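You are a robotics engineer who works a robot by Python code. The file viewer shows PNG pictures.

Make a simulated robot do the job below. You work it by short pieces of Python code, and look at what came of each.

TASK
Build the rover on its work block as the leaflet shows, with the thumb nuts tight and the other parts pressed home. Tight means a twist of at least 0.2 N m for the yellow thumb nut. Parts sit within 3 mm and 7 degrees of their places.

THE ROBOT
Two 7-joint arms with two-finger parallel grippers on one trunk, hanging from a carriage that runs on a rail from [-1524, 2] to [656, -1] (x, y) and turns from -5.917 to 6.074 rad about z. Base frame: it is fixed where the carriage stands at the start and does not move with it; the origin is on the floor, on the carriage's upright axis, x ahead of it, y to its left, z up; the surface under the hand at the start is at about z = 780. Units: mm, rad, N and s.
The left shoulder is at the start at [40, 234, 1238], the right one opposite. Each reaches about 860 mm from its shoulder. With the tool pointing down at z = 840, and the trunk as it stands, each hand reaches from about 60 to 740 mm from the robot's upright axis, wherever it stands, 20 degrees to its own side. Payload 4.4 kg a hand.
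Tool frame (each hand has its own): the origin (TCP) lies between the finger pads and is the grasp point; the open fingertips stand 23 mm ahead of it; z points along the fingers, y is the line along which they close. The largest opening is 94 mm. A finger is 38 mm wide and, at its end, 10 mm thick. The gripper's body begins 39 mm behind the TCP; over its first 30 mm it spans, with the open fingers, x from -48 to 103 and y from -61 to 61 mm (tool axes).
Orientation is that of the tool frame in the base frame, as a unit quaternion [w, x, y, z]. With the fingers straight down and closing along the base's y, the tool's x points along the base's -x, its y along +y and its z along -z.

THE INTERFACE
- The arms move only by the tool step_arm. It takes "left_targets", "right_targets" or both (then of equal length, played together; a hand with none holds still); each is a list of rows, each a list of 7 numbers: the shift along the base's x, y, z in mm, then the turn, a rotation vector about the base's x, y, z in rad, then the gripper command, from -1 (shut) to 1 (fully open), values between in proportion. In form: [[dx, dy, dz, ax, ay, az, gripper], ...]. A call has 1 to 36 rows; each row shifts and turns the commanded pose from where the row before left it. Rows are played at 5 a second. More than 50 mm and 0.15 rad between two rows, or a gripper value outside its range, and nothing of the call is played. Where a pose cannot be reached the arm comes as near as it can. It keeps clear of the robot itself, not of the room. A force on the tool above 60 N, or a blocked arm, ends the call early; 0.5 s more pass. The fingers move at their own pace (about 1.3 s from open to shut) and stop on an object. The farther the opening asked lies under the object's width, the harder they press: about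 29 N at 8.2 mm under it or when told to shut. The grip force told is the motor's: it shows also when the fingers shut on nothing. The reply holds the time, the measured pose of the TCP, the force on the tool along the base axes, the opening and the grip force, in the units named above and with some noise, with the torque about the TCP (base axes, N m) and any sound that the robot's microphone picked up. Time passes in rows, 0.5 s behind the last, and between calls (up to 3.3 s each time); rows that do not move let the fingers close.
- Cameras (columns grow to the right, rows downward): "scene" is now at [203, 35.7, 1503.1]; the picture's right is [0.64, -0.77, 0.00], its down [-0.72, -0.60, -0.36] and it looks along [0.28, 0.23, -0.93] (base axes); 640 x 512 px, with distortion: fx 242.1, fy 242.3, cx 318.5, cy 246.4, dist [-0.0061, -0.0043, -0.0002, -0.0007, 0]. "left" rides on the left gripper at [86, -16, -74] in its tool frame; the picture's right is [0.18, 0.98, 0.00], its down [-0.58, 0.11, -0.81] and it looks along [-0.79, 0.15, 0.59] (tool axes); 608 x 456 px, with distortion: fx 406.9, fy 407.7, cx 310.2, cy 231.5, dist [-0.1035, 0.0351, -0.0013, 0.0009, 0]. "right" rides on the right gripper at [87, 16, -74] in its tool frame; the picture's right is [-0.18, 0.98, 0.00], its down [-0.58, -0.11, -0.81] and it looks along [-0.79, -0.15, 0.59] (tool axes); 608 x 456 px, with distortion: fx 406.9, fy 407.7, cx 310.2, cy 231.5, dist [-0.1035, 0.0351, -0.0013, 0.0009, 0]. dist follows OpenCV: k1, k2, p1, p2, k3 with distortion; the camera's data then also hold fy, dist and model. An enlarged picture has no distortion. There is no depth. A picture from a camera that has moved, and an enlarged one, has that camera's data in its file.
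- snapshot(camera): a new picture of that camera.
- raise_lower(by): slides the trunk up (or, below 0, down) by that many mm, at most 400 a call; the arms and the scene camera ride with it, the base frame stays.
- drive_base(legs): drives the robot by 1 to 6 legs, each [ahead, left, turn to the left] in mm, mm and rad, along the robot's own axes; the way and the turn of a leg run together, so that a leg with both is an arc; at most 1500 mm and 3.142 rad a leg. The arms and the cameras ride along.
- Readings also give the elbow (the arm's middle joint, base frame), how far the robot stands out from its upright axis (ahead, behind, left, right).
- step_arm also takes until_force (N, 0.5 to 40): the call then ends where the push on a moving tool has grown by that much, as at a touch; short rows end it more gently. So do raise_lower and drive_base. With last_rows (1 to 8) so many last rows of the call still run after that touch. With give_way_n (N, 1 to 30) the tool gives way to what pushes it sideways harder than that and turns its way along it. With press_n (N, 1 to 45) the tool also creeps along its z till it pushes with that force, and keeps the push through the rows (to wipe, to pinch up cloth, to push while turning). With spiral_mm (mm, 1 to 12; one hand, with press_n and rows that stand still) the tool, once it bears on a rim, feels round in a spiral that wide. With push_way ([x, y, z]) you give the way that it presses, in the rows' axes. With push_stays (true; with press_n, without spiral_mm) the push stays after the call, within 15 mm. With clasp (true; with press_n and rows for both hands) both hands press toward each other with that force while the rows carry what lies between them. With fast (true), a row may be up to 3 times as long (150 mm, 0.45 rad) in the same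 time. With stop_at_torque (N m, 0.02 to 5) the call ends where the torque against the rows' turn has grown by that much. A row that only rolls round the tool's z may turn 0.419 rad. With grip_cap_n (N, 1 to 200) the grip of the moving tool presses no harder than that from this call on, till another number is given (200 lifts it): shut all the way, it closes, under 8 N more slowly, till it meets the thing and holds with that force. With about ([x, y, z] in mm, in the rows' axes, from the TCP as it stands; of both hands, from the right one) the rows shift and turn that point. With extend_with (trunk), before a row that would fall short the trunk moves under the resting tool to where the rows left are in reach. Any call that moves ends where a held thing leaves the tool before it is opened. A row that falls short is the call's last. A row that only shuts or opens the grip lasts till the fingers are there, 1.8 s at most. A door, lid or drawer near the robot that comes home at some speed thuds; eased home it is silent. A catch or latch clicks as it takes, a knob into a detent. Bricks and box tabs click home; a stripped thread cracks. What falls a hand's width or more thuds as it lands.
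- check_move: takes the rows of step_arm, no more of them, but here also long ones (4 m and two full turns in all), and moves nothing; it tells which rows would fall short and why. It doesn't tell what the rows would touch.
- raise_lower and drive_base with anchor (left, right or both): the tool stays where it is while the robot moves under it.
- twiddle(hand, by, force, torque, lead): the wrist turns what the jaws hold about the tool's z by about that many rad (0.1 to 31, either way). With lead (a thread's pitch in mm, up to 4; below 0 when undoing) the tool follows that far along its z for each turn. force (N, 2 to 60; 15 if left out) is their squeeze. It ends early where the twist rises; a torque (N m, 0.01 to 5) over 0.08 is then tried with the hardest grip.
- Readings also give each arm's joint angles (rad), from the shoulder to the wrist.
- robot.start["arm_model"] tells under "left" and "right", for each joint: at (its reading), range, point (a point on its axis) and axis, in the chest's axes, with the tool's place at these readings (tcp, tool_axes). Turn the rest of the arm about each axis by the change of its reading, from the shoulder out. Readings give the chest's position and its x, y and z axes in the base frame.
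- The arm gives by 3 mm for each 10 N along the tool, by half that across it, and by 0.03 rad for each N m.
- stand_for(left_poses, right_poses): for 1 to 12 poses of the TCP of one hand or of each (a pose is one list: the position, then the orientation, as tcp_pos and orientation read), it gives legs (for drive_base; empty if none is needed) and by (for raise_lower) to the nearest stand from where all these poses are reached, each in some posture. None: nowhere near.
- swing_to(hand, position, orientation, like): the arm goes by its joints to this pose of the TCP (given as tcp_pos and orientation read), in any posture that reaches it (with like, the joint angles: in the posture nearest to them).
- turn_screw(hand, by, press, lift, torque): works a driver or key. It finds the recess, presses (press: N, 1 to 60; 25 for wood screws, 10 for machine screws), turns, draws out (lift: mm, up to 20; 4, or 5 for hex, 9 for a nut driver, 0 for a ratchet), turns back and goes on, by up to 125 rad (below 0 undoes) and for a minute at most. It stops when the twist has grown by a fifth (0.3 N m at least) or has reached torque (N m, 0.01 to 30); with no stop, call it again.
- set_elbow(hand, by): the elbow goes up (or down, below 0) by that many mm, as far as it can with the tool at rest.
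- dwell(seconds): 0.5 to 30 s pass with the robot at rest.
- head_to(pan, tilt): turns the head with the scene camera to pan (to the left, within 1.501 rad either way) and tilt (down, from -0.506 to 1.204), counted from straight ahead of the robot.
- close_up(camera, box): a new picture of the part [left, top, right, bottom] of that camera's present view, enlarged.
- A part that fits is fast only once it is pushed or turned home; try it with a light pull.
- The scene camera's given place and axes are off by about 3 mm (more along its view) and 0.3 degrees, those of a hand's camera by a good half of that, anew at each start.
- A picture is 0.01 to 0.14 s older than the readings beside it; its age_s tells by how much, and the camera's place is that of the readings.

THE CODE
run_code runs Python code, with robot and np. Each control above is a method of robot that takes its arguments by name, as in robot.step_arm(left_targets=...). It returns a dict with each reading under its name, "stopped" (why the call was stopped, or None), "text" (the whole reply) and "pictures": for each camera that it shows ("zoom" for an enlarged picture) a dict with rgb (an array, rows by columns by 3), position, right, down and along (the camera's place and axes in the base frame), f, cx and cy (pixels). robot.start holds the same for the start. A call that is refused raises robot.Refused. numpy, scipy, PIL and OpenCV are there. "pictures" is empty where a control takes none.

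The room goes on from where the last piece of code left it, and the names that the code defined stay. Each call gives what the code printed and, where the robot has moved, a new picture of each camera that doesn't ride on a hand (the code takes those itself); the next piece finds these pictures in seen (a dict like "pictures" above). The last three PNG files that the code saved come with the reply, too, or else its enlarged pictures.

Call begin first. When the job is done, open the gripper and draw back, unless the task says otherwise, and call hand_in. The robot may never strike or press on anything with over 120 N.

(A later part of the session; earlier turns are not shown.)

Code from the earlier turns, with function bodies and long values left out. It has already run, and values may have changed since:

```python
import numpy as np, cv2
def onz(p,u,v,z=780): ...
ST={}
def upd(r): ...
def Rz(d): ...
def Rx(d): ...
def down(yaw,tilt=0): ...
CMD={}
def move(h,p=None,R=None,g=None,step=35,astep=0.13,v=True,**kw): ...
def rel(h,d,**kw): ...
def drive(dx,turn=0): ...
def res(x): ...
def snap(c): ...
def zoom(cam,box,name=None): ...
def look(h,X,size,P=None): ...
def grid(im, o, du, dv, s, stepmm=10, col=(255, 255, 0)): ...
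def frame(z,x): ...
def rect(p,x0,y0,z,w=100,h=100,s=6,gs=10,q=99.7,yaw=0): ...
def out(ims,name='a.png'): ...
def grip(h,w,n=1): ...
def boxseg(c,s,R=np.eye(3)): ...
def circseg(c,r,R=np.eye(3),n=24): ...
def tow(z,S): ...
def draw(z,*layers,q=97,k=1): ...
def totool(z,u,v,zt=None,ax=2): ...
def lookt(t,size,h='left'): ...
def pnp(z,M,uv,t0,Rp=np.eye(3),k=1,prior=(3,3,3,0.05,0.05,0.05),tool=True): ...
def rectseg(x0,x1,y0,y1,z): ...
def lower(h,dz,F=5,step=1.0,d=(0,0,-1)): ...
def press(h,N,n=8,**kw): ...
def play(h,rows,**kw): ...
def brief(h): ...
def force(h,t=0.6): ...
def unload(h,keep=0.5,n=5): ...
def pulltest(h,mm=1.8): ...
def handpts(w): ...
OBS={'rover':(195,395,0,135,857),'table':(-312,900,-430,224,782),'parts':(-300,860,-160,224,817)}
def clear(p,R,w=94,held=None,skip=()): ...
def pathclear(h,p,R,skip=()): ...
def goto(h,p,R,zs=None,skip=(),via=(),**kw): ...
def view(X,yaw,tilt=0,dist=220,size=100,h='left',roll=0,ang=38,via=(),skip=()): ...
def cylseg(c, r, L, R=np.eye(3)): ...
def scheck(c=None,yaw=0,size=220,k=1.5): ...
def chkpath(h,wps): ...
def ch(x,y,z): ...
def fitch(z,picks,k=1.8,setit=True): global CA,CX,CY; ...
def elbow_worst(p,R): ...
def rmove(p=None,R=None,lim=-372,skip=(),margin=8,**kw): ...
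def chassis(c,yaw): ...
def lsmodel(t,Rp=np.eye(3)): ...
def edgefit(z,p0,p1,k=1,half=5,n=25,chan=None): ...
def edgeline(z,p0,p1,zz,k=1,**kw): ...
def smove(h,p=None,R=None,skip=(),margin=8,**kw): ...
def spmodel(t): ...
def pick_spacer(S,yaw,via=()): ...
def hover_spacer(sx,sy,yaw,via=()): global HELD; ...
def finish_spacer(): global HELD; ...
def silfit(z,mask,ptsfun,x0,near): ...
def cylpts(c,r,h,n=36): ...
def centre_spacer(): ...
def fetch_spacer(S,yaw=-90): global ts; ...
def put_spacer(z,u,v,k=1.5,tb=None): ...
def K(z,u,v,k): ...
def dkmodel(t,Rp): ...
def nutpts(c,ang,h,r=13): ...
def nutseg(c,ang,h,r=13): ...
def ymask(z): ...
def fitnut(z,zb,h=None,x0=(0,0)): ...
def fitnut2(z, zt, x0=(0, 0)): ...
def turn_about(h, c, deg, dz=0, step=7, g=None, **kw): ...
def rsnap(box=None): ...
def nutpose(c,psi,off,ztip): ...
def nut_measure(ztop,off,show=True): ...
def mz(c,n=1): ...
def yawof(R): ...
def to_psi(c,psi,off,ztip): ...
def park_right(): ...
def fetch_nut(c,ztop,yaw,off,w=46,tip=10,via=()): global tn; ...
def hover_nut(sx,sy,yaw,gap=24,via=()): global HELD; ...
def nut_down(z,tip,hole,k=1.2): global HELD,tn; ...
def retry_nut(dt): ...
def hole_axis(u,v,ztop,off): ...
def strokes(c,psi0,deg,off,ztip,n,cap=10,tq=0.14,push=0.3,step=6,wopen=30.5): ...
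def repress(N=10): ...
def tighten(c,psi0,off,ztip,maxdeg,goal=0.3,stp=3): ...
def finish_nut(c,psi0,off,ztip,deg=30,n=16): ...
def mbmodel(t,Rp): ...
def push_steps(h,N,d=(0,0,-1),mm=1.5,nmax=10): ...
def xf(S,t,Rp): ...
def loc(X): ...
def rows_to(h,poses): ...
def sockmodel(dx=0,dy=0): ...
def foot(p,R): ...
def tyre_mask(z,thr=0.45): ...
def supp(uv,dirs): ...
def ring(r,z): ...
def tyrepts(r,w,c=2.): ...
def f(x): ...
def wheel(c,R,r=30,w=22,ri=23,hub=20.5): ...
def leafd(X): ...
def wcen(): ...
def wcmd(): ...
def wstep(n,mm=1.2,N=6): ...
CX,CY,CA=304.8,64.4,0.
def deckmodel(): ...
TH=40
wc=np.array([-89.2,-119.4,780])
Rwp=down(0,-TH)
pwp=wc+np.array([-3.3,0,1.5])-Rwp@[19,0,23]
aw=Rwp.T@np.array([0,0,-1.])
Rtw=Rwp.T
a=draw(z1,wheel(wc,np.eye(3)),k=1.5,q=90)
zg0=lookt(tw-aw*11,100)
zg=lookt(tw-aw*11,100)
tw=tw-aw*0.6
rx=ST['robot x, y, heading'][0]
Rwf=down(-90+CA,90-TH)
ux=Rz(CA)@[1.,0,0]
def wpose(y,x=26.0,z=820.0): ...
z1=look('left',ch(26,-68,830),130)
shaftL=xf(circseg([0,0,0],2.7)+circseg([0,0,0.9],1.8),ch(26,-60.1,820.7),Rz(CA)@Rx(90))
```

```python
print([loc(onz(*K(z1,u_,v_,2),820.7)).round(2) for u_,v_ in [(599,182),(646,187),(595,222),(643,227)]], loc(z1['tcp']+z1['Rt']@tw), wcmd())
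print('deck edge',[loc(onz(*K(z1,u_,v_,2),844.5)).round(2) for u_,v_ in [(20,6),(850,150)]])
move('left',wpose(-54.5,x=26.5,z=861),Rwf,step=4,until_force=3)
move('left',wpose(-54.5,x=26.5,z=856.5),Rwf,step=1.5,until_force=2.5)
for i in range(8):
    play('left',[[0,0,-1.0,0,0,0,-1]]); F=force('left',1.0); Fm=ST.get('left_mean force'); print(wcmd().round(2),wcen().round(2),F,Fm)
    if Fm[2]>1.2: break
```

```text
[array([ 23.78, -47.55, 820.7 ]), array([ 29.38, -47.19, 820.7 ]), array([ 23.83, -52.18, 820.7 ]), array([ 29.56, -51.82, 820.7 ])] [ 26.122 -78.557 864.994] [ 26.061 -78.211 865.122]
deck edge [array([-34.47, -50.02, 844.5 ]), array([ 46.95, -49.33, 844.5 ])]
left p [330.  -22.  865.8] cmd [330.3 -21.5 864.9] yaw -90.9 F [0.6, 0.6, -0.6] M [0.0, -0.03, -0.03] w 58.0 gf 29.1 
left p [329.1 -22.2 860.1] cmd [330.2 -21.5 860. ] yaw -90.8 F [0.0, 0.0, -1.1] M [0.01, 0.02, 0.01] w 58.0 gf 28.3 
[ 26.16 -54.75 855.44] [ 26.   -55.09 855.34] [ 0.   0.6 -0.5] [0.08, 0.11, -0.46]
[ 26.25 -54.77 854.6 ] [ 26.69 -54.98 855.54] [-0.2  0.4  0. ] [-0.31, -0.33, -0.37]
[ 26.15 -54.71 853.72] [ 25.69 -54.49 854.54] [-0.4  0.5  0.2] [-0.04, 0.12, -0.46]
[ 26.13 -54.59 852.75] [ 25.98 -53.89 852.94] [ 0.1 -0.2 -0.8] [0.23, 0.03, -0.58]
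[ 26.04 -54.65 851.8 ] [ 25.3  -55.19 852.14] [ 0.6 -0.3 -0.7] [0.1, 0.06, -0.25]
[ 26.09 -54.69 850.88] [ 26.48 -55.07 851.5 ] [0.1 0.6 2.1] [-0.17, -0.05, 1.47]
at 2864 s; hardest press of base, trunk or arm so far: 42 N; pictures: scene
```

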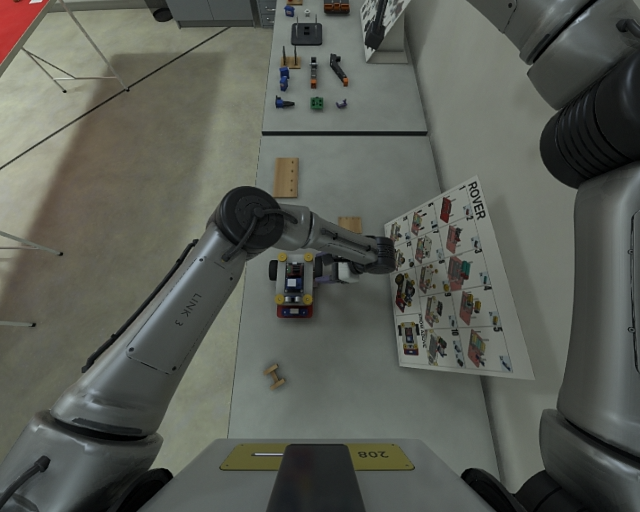

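```python
Rwf=down(-90+CA+0.4,90-TH)
move('left',wpose(-54.5,x=26.5,z=857),Rwf,step=3)
move('left',wpose(-76,x=26.6,z=857),Rwf,step=8)
move('left',wpose(-76,x=26.6,z=818.7),Rwf,step=10,until_force=3)
z1=look('left',ch(26.4,-68,820.7),90)
out([draw(z1,wheel(z1['tcp']+z1['Rt']@tw,z1['Rt']@Rtw),shaftL,k=2,q=90)])
print(wcen(),wcmd(),loc(z1['tcp']+z1['Rt']@tw),ST['left_joint angles'])
```

```text
left p [331.4 -22.4 860.3] cmd [330.7 -21.4 860.5] yaw -90.0 F [-0.1, 0.0, 0.0] M [0.01, 0.03, -0.01] w 58.0 gf 28.4 
left p [328.3 -42.4 860.3] cmd [330.3 -42.8 860.5] yaw -90.0 F [0.1, 0.3, -0.2] M [0.0, 0.01, 0.02] w 58.0 gf 28.7 
left p [330.3 -42.2 821.8] cmd [330.5 -42.8 822.2] yaw -90.3 F [0.5, 0.3, -0.1] M [0.0, 0.0, 0.0] w 58.0 gf 28.2 
[ 26.401 -75.364 818.376] [ 26.579 -75.933 818.666] [ 26.478 -75.902 818.352] [1.264, -0.314, -2.234, 1.114, 1.504, -1.817, -0.03]
at 2868 s; hardest press of base, trunk or arm so far: 42 N; pictures: scene, a.png
```

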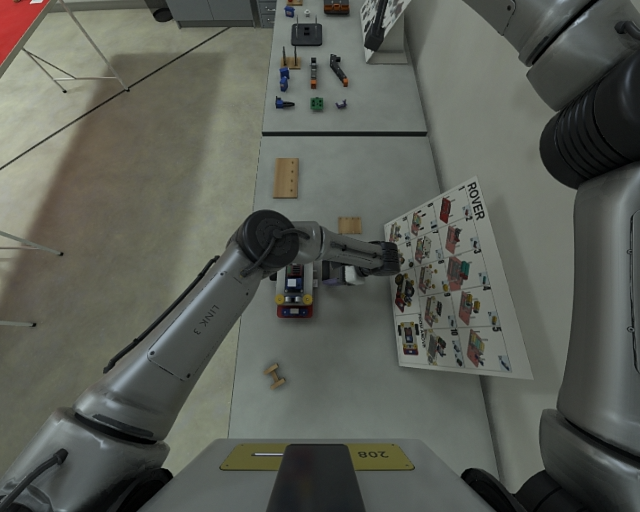

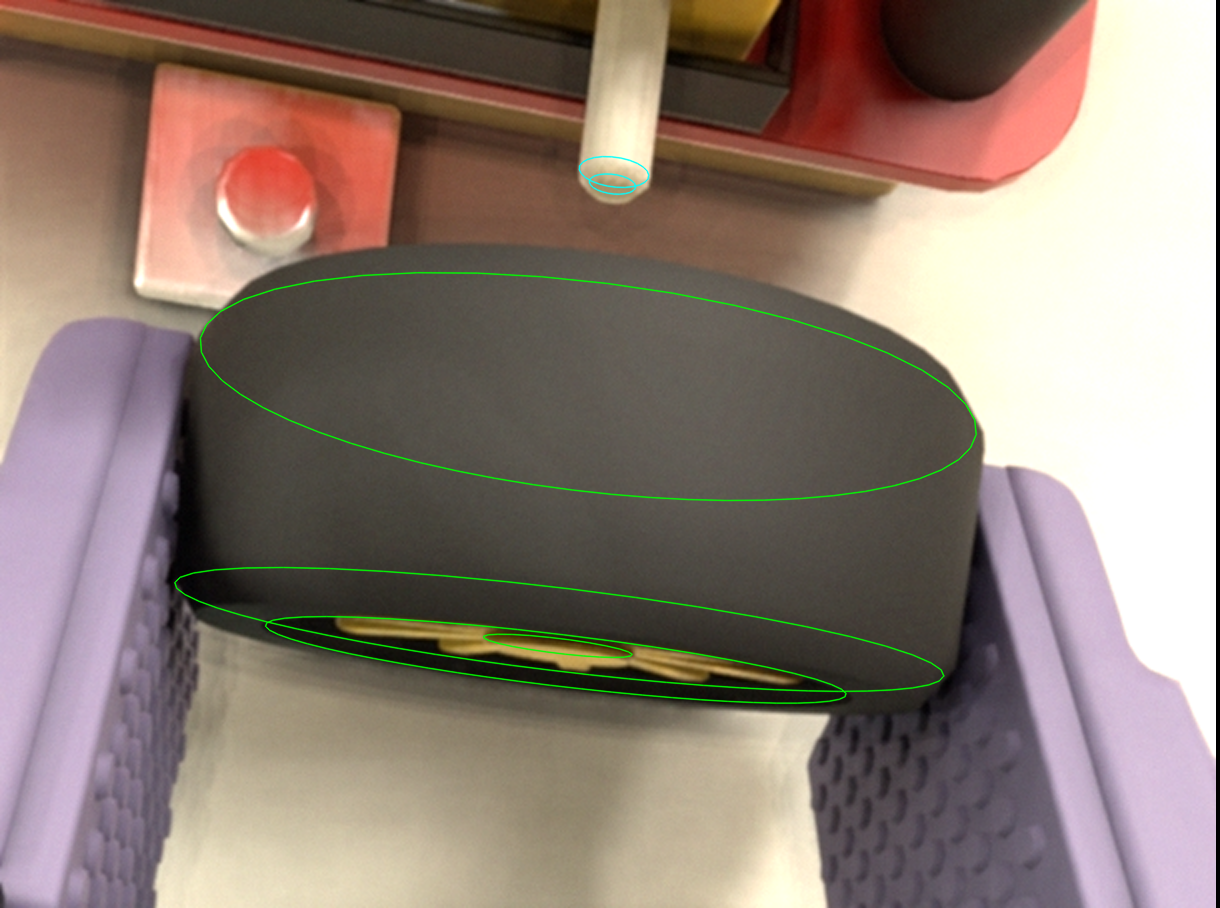

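```python
u=Rz(CA+0.4)@[0,-1.,0]
move('left',CMD['left']['p']-ux*0.5-u*12.5,step=2.5,until_force=2.5)
def wstep(n,mm=1.2,N=6):
    for i in range(n):
        r=play('left',[[*(-u*mm/3),0,0,0,-1]]*3+[[0,0,0,0,0,0,-1]]*3)
        F=np.array(ST['left_mean force'],float)
        print(wcmd().round(1),wcen().round(1),'F',F.round(1),'M',ST['left_moment'])
        if F@u>N or ST['stopped'] or 'snap' in r['text']: break
wstep(11,N=2.0)
z1=look('left',ch(26.4,-58,820.7),110)
out([draw(z1,wheel(z1['tcp']+z1['Rt']@tw,z1['Rt']@Rtw),deckmodel(),k=2,q=90)])
```

```text
left p [330.2 -30.3 820.5] cmd [330.1 -30.3 822. ] yaw -90.3 F [0.2, 0.1, 0.1] M [0.0, -0.03, 0.0] w 58.0 gf 28.4 
[ 26.1 -62.1 818.5] [ 26.9 -60.8 818.2] F [-0.  -0.  -0.4] M [0.0, 0.01, -0.01]
[ 26.  -61.  818.6] [ 25.5 -61.9 819.5] F [ 0.3 -0.4 -0.2] M [-0.05, 0.02, 0.0]
[ 26.  -59.9 818.7] [ 25.6 -61.4 819.6] F [-0.4 -1.3 -0. ] M [-0.02, 0.01, -0.02]
[ 25.9 -58.6 818.7] [ 25.3 -57.5 819.1] F [ 1.7 -0.4  0. ] M [0.0, 0.0, -0.06]
[ 25.9 -57.4 818.8] [ 26.  -56.8 819.1] F [0.4 0.1 0.1] M [-0.01, -0.01, 0.04]
[ 25.8 -56.2 818.8] [ 25.1 -56.7 819.4] F [ 1.6 -0.7  0.5] M [0.01, -0.02, -0.06]
[ 25.8 -55.  818.8] [ 25.8 -55.1 818.7] F [0.3 0.2 0.2] M [0.0, -0.02, 0.0]
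[ 25.7 -53.8 818.9] [ 25.1 -53.4 819.7] F [-0.3  0.1  0.1] M [-0.02, -0.01, -0.02]
[ 25.7 -52.5 818.9] [ 25.  -52.3 818.9] F [ 0.1 -0.4 -0.1] M [0.03, 0.0, 0.01]
[ 25.7 -51.3 818.9] [ 25.7 -50.9 818.5] F [ 0.3 -0.3  0. ] M [0.0, 0.0, -0.03]
[ 25.7 -50.1 818.9] [ 25.7 -50.8 818.6] F [ 0.1 -2.1 -0.5] M [0.0, -0.06, 0.02]
at 2884 s; hardest press of base, trunk or arm so far: 42 N; pictures: scene, a.png
```

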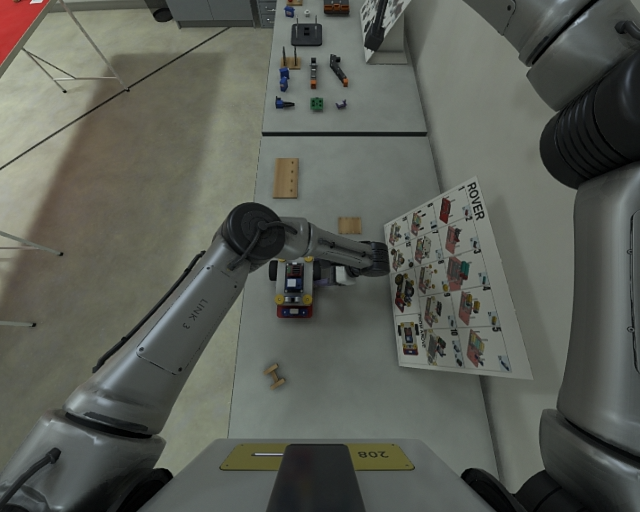

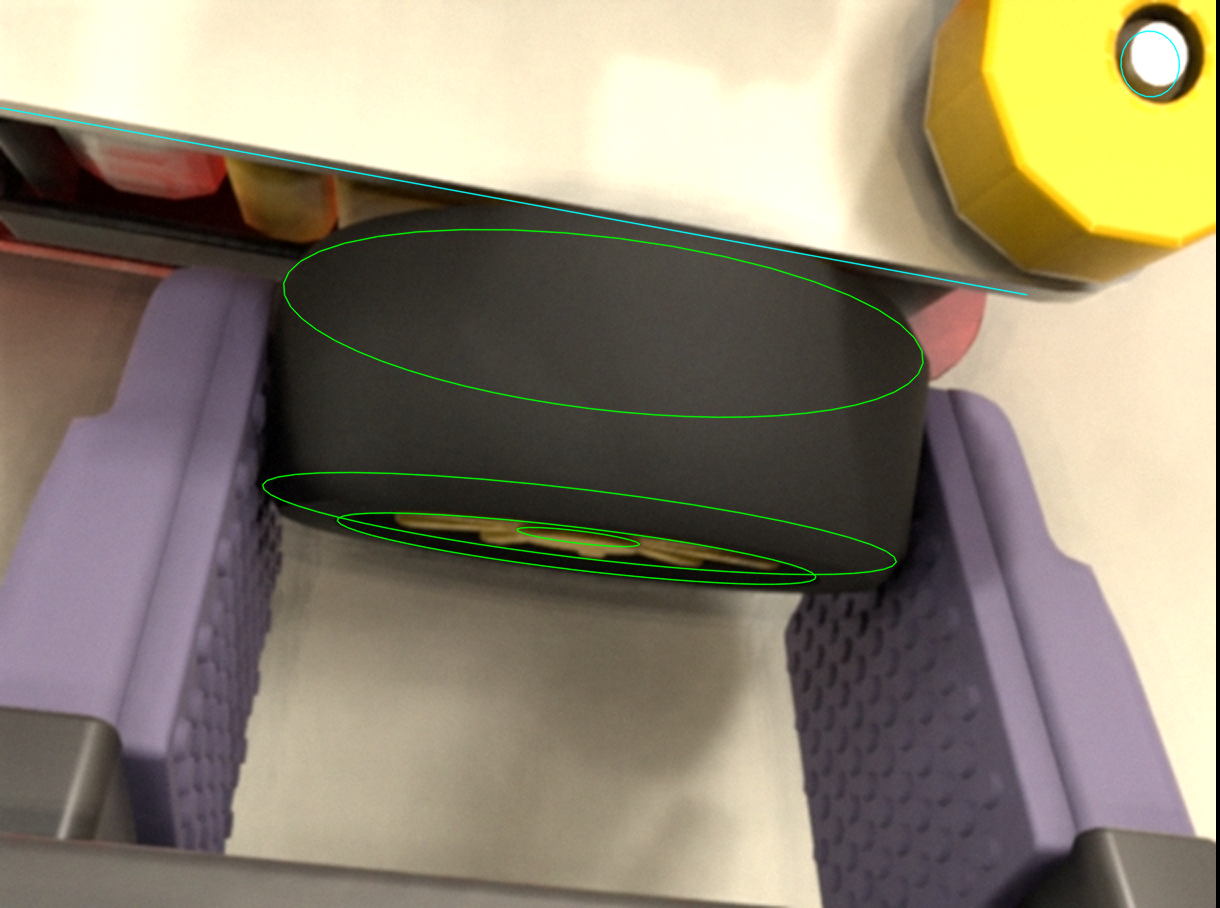

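```python
wstep(2,mm=1.2,N=6)
z1=look('left',ch(26.4,-58,820.7),110)
out([draw(z1,wheel(z1['tcp']+z1['Rt']@tw,z1['Rt']@Rtw),deckmodel(),k=2,q=90)])
```

```text
[ 25.6 -49.  818.9] [ 25.4 -50.3 819. ] F [ 0.3 -2.1  0. ] M [0.02, 0.0, -0.01]
[ 25.6 -47.8 818.9] [ 24.7 -50.2 819.5] F [ 0.2 -2.1  0.1] M [-0.02, 0.01, 0.01]
at 2886 s; hardest press of base, trunk or arm so far: 42 N; pictures: scene, a.png
```

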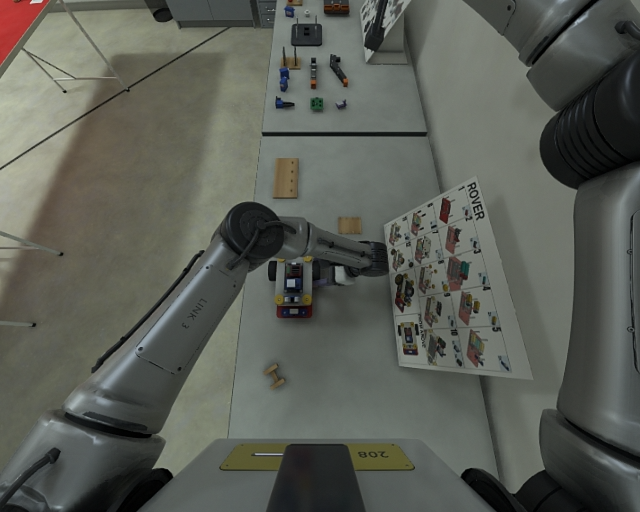

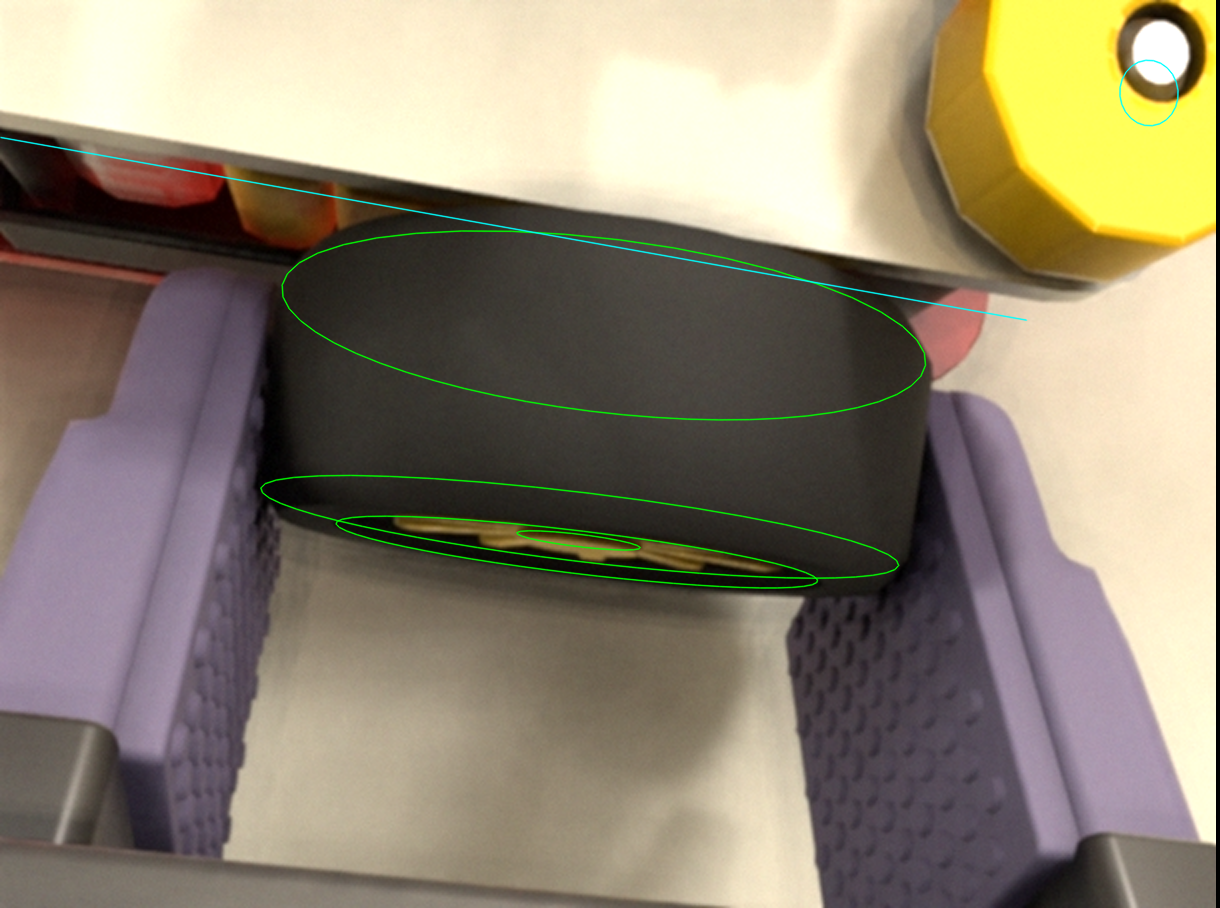

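```python
for i in range(4):
    play('left',[[0,0,-1.0,0,0,0,-1]]); force('left',1.0); Fm=ST.get('left_mean force'); print(wcmd().round(2),wcen().round(2),Fm,ST['left_moment'])
    if Fm[2]>4: break
wstep(3,mm=1.2,N=6)
z1=look('left',ch(26.4,-58,820.7),110)
out([draw(z1,wheel(z1['tcp']+z1['Rt']@tw,z1['Rt']@Rtw),deckmodel(),k=2,q=90)])
```

```text
[ 25.62 -47.83 817.88] [ 24.73 -50.18 819.28] [1.22, -2.13, 1.85] [0.02, 0.03, -0.05]
[ 25.62 -47.83 816.88] [ 27.11 -50.14 818.79] [0.01, -1.69, 5.24] [0.11, 0.0, -0.01]
  >> heard: snap
[ 25.6 -46.6 816.9] [ 26.9 -50.2 818.9] F [ 1.1 -3.1  5.9] M [0.15, 0.01, 0.09]
at 2890 s; hardest press of base, trunk or arm so far: 42 N; pictures: scene, a.png
```

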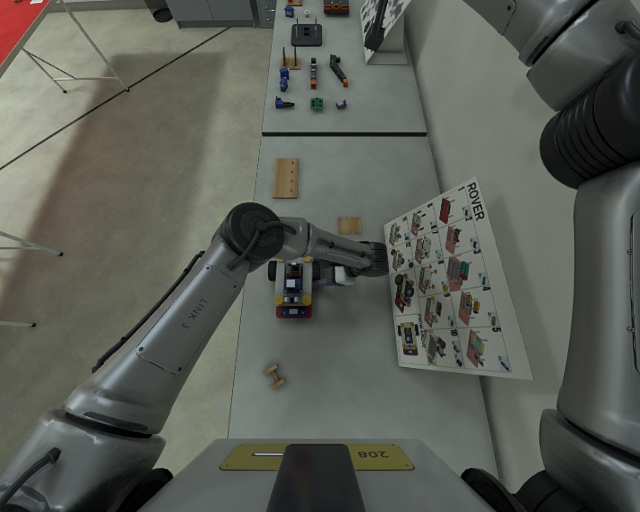

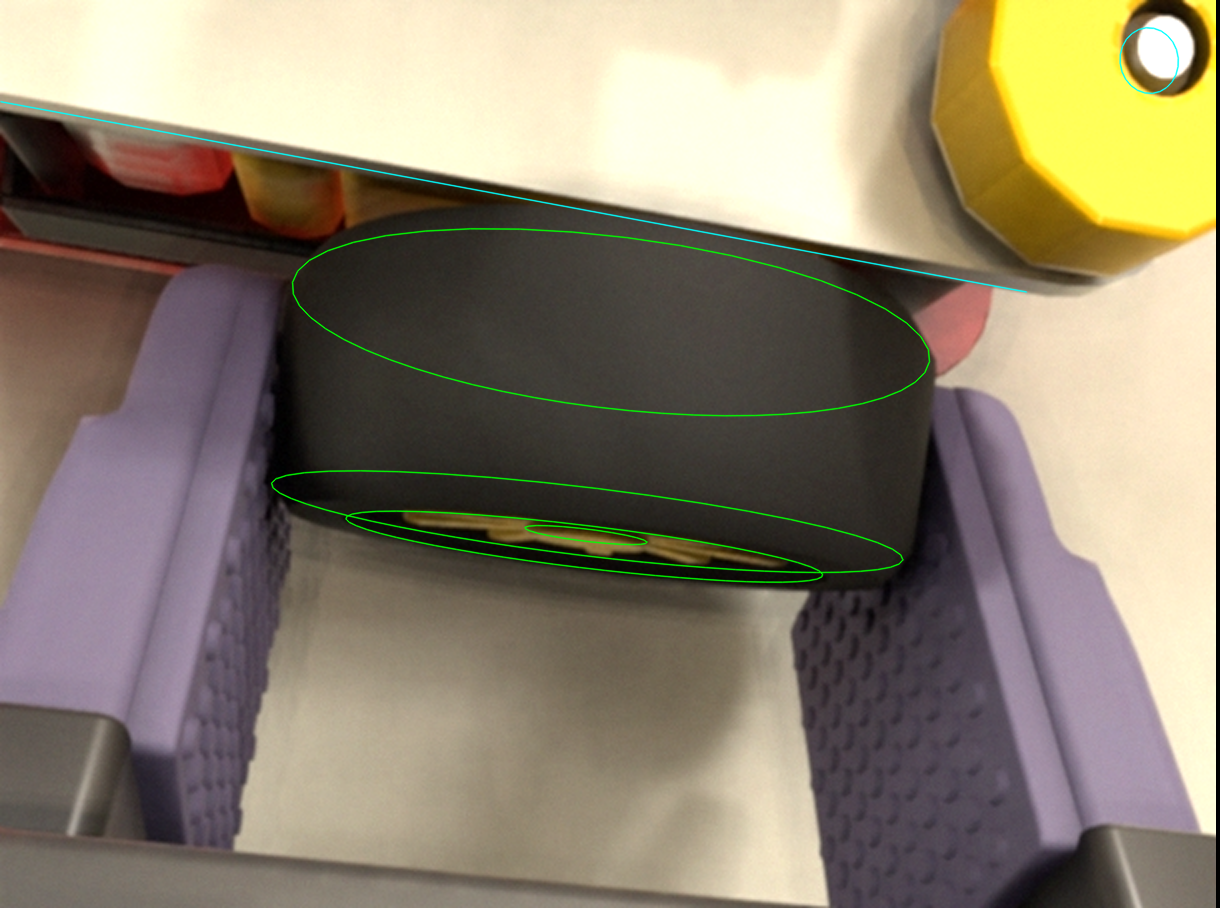

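```python
move('left',CMD['left']['p']+u*2+[0,0,1.9],step=1); force('left',1.0); print(wcmd().round(2),wcen().round(2),ST['left_mean force'])
za=look('left',ch(26.4,-58,820.7),110)
for i in range(4):
    move('left',CMD['left']['p']+u*1.3,step=0.7,v=False); force('left',1.0); print(wcmd().round(2),wcen().round(2),ST['left_mean force'])
zb=look('left',ch(26.4,-58,820.7),110)
out([draw(z,deckmodel(),k=1.5,q=90) for z in (za,zb)])
```

```text
left p [330.5 -17.5 823. ] cmd [329.8 -15.5 822.3] yaw -90.0 F [0.4, -2.6, 3.3] M [0.07, -0.01, 0.1] w 58.0 gf 28.5 
[ 25.62 -48.63 818.78] [ 26.26 -50.66 819.59] [-0.23, -1.8, 3.62]
[ 25.63 -49.93 818.78] [ 26.16 -50.66 819.63] [1.2, -0.49, 3.33]
[ 25.64 -51.23 818.78] [ 26.16 -50.75 819.61] [-0.96, 1.69, 4.33]
[ 25.65 -52.53 818.78] [ 26.26 -51.05 819.61] [-1.52, 3.04, 5.28]
[ 25.66 -53.83 818.78] [ 27.17 -49.64 818.41] [-1.56, 4.52, 5.15]
at 2898 s; hardest press of base, trunk or arm so far: 42 N; pictures: scene, a.png
```

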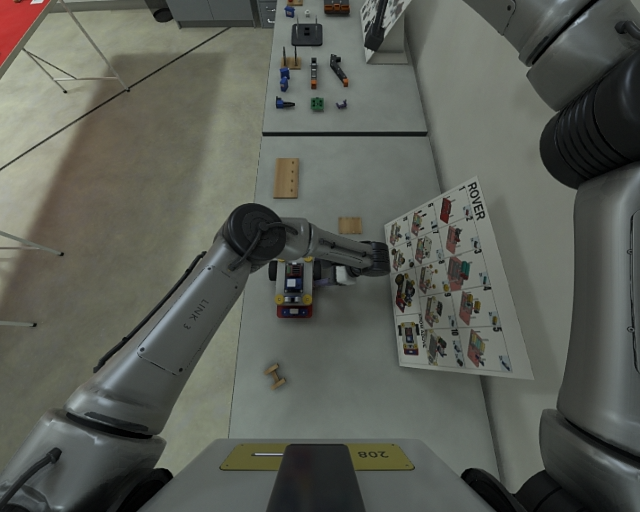

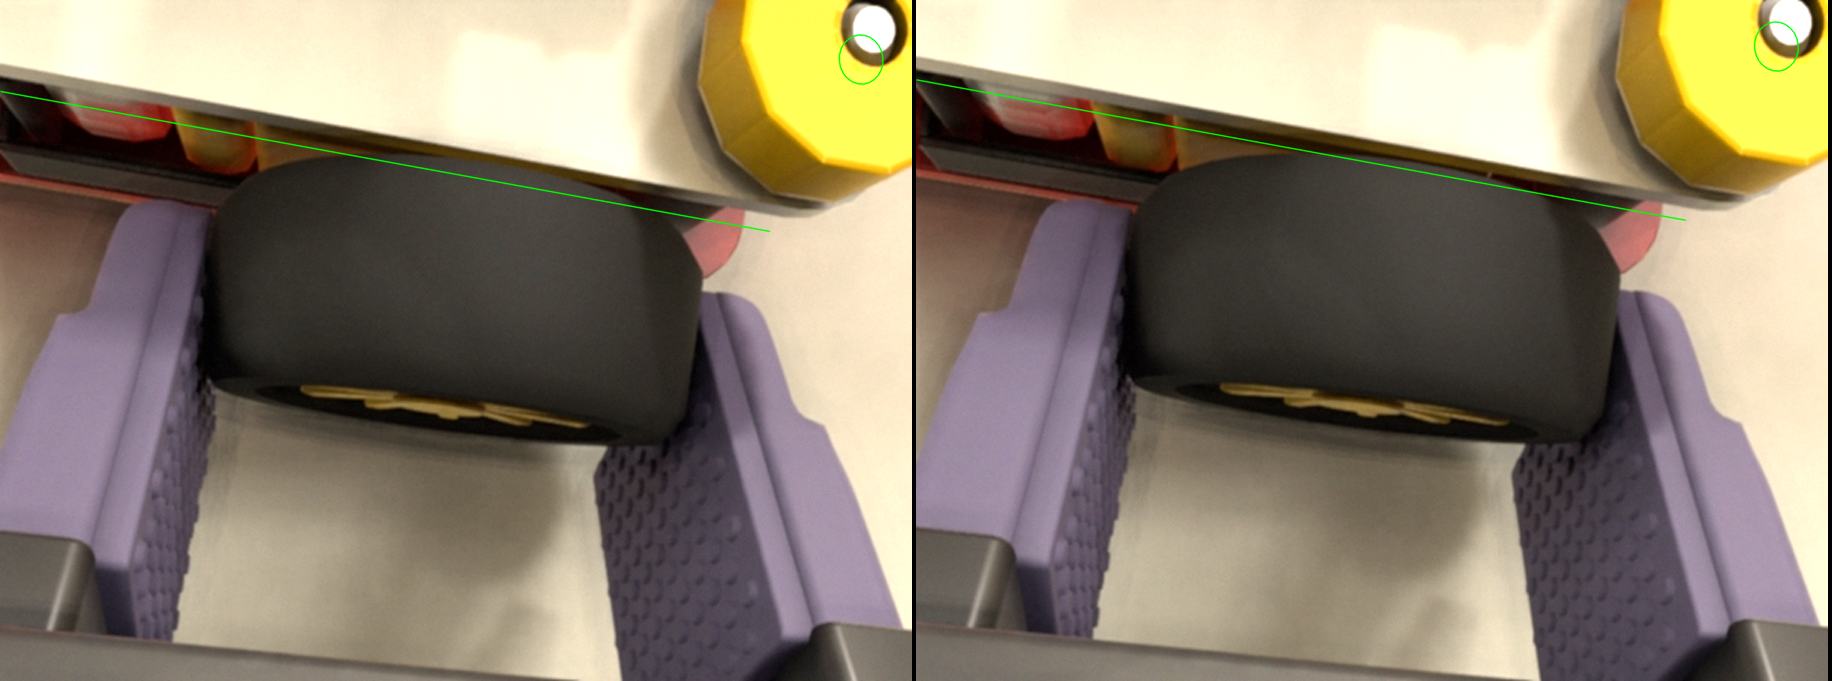

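```python
move('left',CMD['left']['p']-u*2.8+[0,0,1.3],step=1); force('left',1.0); print(wcmd().round(2),wcen().round(2),ST['left_mean force'])
unload('left',keep=0)
grip('left',78); HELD=None
move('left',CMD['left']['p']+np.array([0,-15,22]),step=6,until_force=4)
move('left',CMD['left']['p']+np.array([0,-10,80]),step=20,until_force=6)
OBS['rover']=(190,384,-14,142,884)
smove('left',[330,0,1010],down(-45,10))
grip('left',90)
smove('left',[330,50,1030],down(0,10))
drive(-120)
zt=view(ch(-15,0,850),0,15,dist=290,size=330,ang=42)
out([draw(zt,deckmodel(),k=2,q=97)])
```

```text
left p [331.  -16.8 822.1] cmd [329.9 -17.8 823.4] yaw -90.4 F [0.7, -0.8, -0.6] M [-0.02, -0.02, -0.04] w 58.0 gf 28.4 
[ 25.75 -50.94 819.95] [ 26.97 -49.87 818.54] [0.39, -1.85, -1.08]
left p [331.1 -16.6 822.1] cmd [330.6 -16.6 822.1] yaw -90.3 F [0.4, 0.2, 0.2] M [0.01, -0.05, 0.01] w 58.0 gf 28.5 
left p [331.1 -16.5 822. ] cmd [330.6 -16.6 822.1] yaw -90.3 F [0.9, 0.1, -0.5] M [0.01, 0.02, 0.04] w 77.9 gf 0.0 
left p [329.4 -32.7 844.8] cmd [330.1 -32.1 844.4] yaw -90.3 F [0.8, 0.6, -0.5] M [0.0, 0.01, 0.0] w 77.9 gf 0.0 
left p [328.1 -42.5 925.5] cmd [329.4 -42.2 924.7] yaw -90.3 F [0.1, 0.1, 0.3] M [0.02, -0.02, 0.0] w 77.9 gf 0.2 
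left p [ 329.6   -1.8 1011.5] cmd [ 329.9   -0.5 1010.4] yaw -44.9 F [0.0, -0.1, 0.5] M [-0.02, 0.0, 0.05] w 77.9 gf 0.2 
left p [ 329.6   -1.8 1011.5] cmd [ 329.9   -0.5 1010.4] yaw -44.9 F [0.3, -0.1, -0.1] M [0.0, -0.03, 0.02] w 90.3 gf 0.0 
left p [ 329.8   50.8 1029.8] cmd [ 330.    50.2 1030. ] yaw 0.3 F [-0.1, 0.4, 0.3] M [-0.03, 0.03, 0.03] w 90.3 gf 0.0 
robot [-195.5, -0.1, 1240.9] [-195.8, 1.9, -0.002] [820.0, 94.0, 436.0, 363.0] None
at 2916 s; hardest press of base, trunk or arm so far: 42 N; pictures: scene, a.png
```

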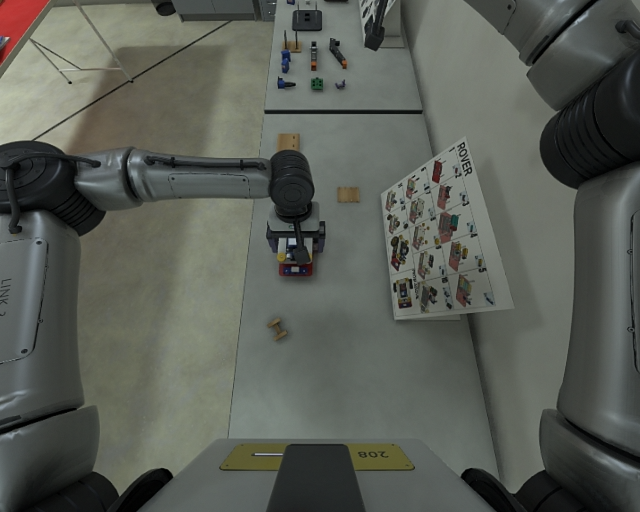

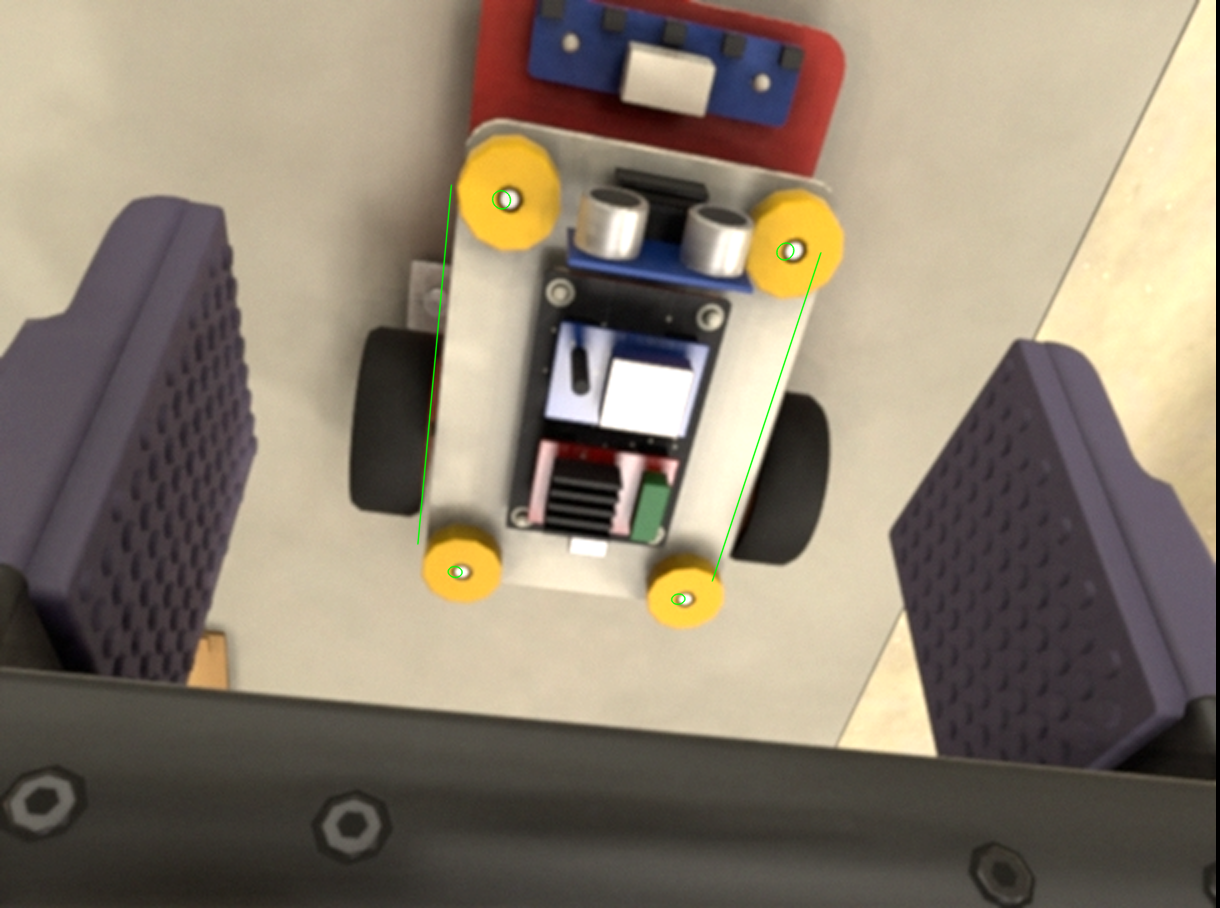

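```python
fitch(zt,[((-62,-37,855),(510,200)),((-62,37,855),(794,251)),((56,-37,855),(461,572)),((56,37,855),(685,600)),((-39,-21,850.6),(560,292)),((-39,21,850.6),(709,317))],k=2); print(CX,CY,CA)
smove('left',[300,200,1010],down(-60,-10))
zs1=view(ch(-15,20,850),-90+CA,-48,dist=260,size=190,ang=36)
brief('left')
zs2=look('left',ch(-55,0,858),90)
out([np.ascontiguousarray(draw(zs1,k=2,q=95)[::-1,::-1])],'a.png'); out([np.ascontiguousarray(draw(zs2,k=2,q=90)[::-1,::-1])],'b.png')
```

```text
dx,dy,dyaw,dz [-0.18  2.32 -0.02  0.24] rms 0.36
304.7543566894803 66.52444480035004 -0.6825420898384906
left p [ 300.4  200.7 1010.4] cmd [ 300.2  200.3 1010.2] yaw -60.5 F [-0.2, 0.6, 0.0] M [-0.03, 0.01, -0.01] w 90.3 gf 0.0 
left p [279.4 229.7 894. ] cmd [279.6 230.7 894.2] yaw -90.8 F [0.0, 1.1, -0.9] M [0.01, 0.0, 0.0] w 90.3 gf 0.1
at 2920 s; hardest press of base, trunk or arm so far: 42 N; pictures: scene, a.png, b.png
```

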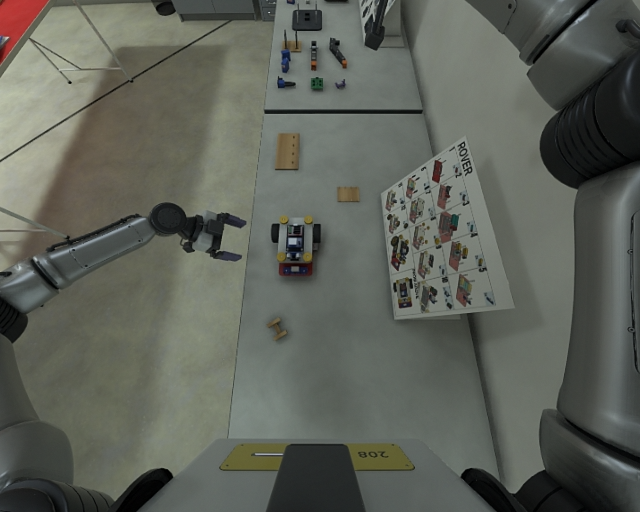

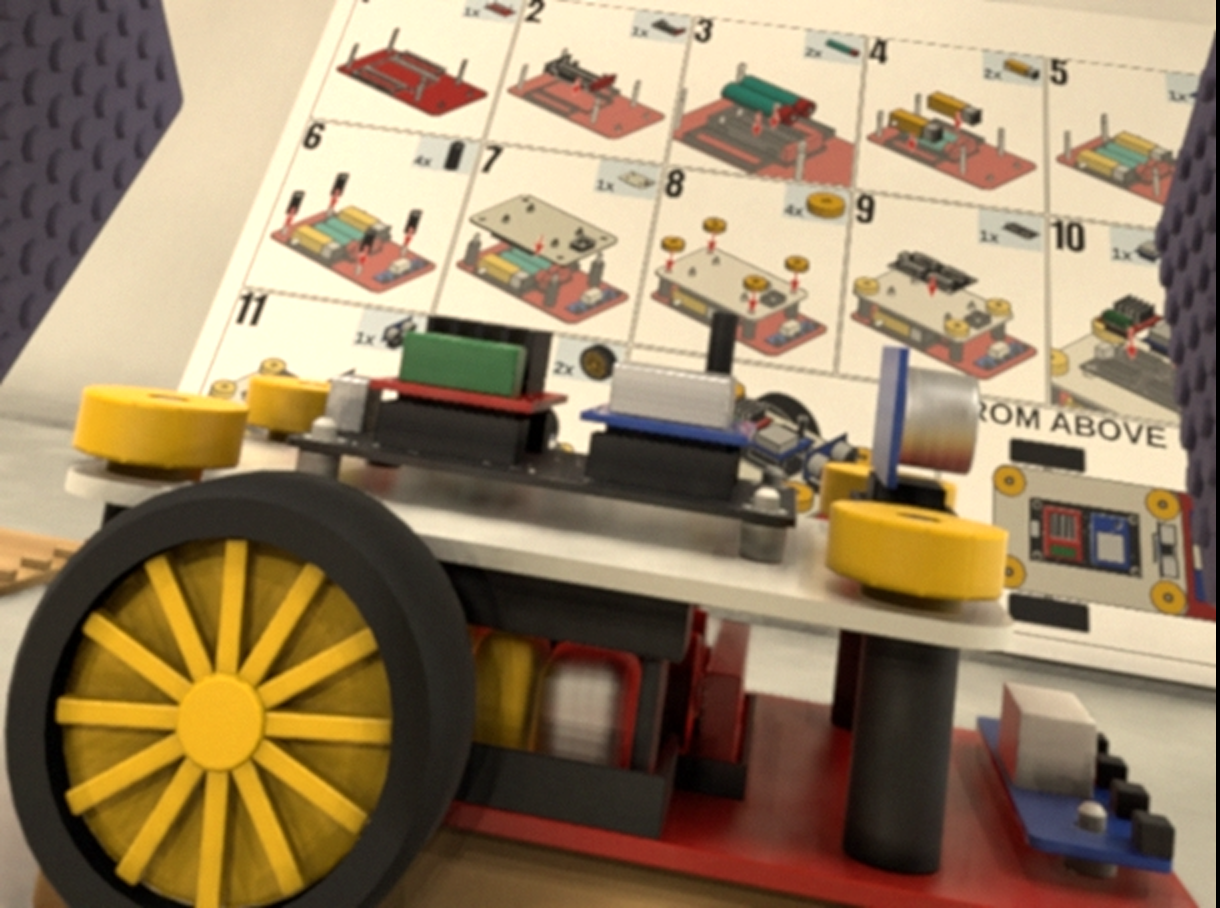

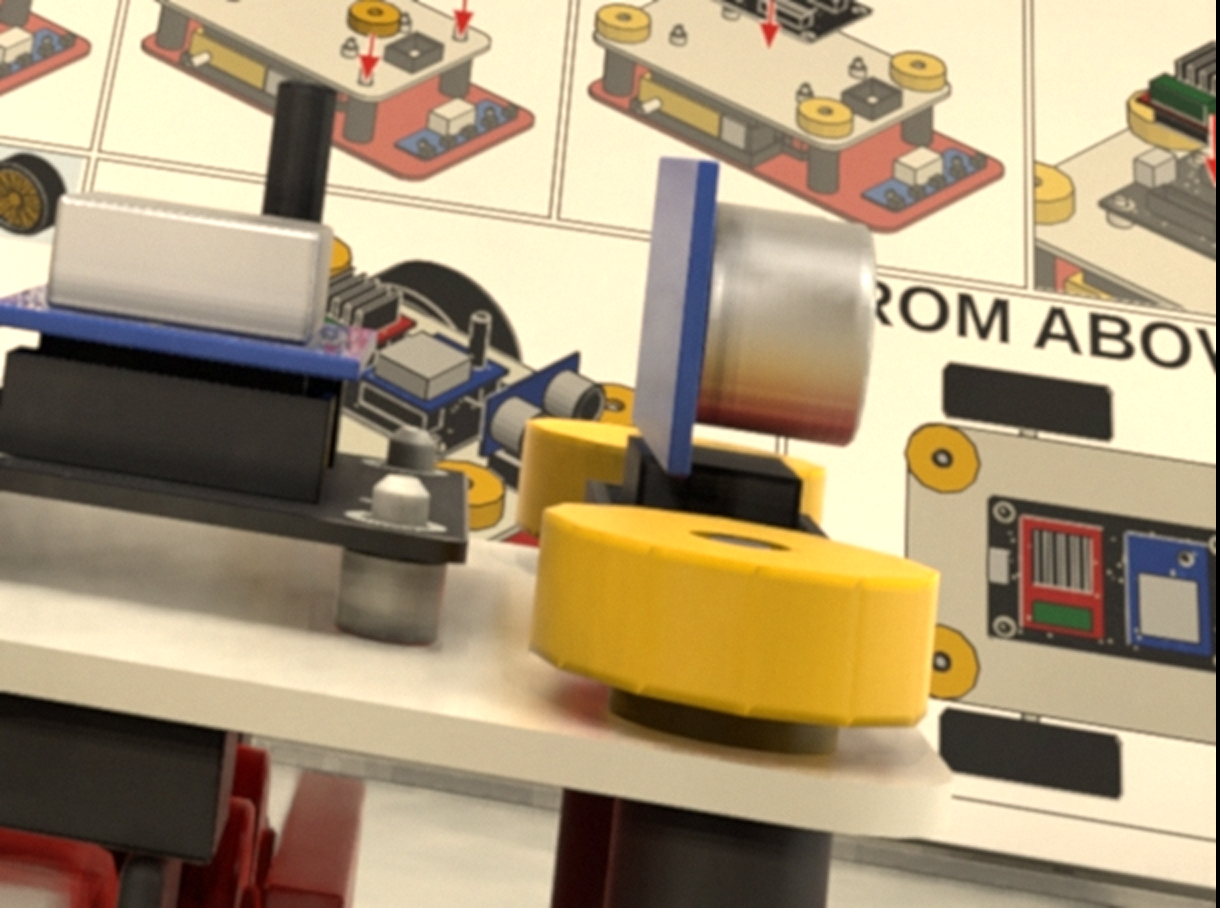

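```python
smove('left',CMD['left']['p']+[0,-20,110],down(-60,-10))
smove('left',[300,150,1010],down(0,5))
g1=view(ch(26,51+14,845),0,10,dist=230,size=70,ang=35); 
g1=view(ch(26,51,845)+[0,22,0],0,10,dist=230,size=70,ang=35); g1=look('left',ch(26,54,840),70)
g2=view(ch(26,-51,845)+[0,22,0],0,10,dist=230,size=70,ang=35); g2=look('left',ch(26,-54,840),70)
def wm(s,y0=52): return wheel(ch(26.2,s*y0,820.5),Rz(CA)@Rx(-90*s))[:96]
print(loc(g1['position']),loc(g2['position']))
out([draw(g1,deckmodel(),wm(1),k=1.5,q=90),draw(g2,deckmodel(),wm(-1),k=1.5,q=90)])
```

```text
left p [ 281.1  209.3 1003. ] cmd [ 280.   210.4 1003.9] yaw -60.1 F [0.3, -0.3, -0.3] M [0.0, 0.02, 0.01] w 90.3 gf 0.0 
left p [ 301.   150.6 1009.6] cmd [ 300.2  150.1 1009.9] yaw -0.0 F [0.4, -0.1, -0.2] M [0.02, -0.01, -0.04] w 90.3 gf 0.0 
[ -68.558   46.615 1053.997] [ -68.248  -55.367 1053.86 ]
at 2927 s; hardest press of base, trunk or arm so far: 42 N; pictures: scene, a.png
```

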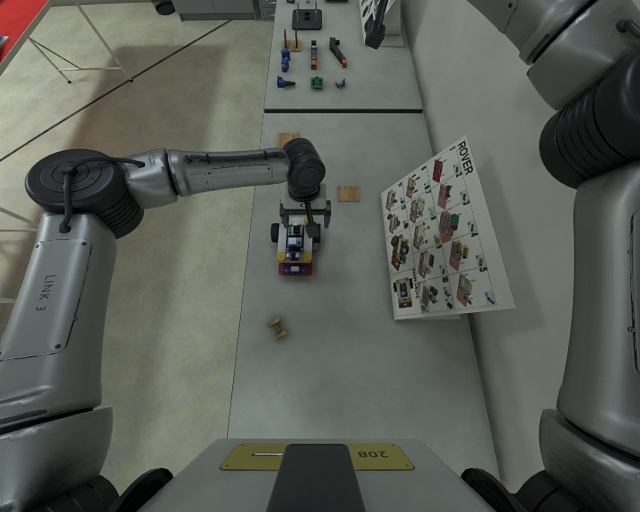

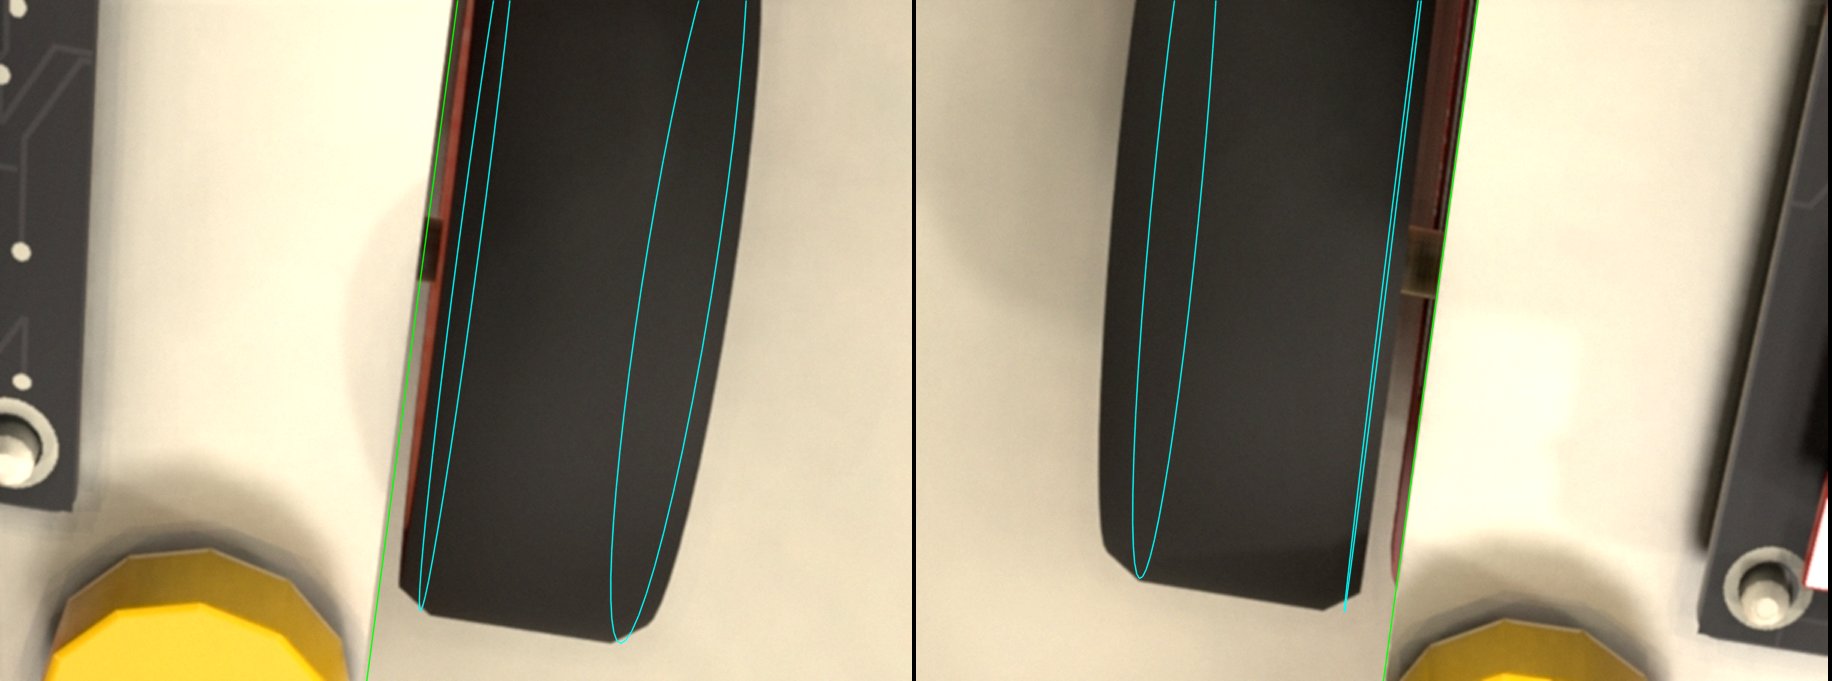

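```python
smove('left',[300,260,1090],down(0,0))
play('left',[[0,0,0,0,0,0,1.0]]); play('right',[[0,0,0,0,0,0,1.0]])
upd(robot.dwell(seconds=3)); print(ST['text'][:900])
zf=zoom('scene',[255,200,340,290]); zall=zoom('scene',[215,105,525,440])
out([draw(zf,k=1.5,q=99),draw(zall,k=1.5,q=99)])
```

```text
left p [ 301.1  260.3 1088.6] cmd [ 300.3  260.1 1089.7] yaw -0.1 F [0.8, 0.6, 0.6] M [0.03, -0.01, 0.02] w 90.3 gf 0.0 
time_s: 2934.4
left_tcp_pos: [301.0, 260.4, 1088.6]
left_orientation: [0.001, 0.002, 1.0, -0.001]
left_wrist_force: [0.1, 0.0, -0.2]
left_mean force: [0.06, -0.12, -0.13]
left_moment: [0.03, -0.03, -0.01]
left_width: 94.0
left_grip_force: 0.1
left_joint angles: [1.712, 0.923, -1.744, 1.916, 1.632, -1.482, 0.981]
left_elbow: [96.6, 511.2, 1276.0]
right_tcp_pos: [596.2, -109.9, 1289.6]
right_orientation: [0.422, 0.001, 0.907, 0.002]
right_wrist_force: [0.1, -0.4, 0.0]
right_mean force: [0.08, 0.02, 0.01]
right_moment: [-0.01, -0.01, -0.05]
right_width: 93.4
right_grip_force: 0.0
right_joint angles: [1.855, 0.229, -1.703, 0.915, 1.236, -1.03, 0.82]
right_elbow: [200.4, -291.0, 1347.2]
trunk travel left (down, up): [-384.0, 386.0]
robot x, y, heading: [-196.3, 1.9, -0.002]
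stands out: [821.0, 94.0, 588.0, 365.0]
chest position: [-195.0, 0.5, 1248.3]
chest axes: [[1.0, -0.0015, 0.0], [0.0015,
at 2934 s; hardest press of base, trunk or arm so far: 42 N; pictures: scene, a.png
```

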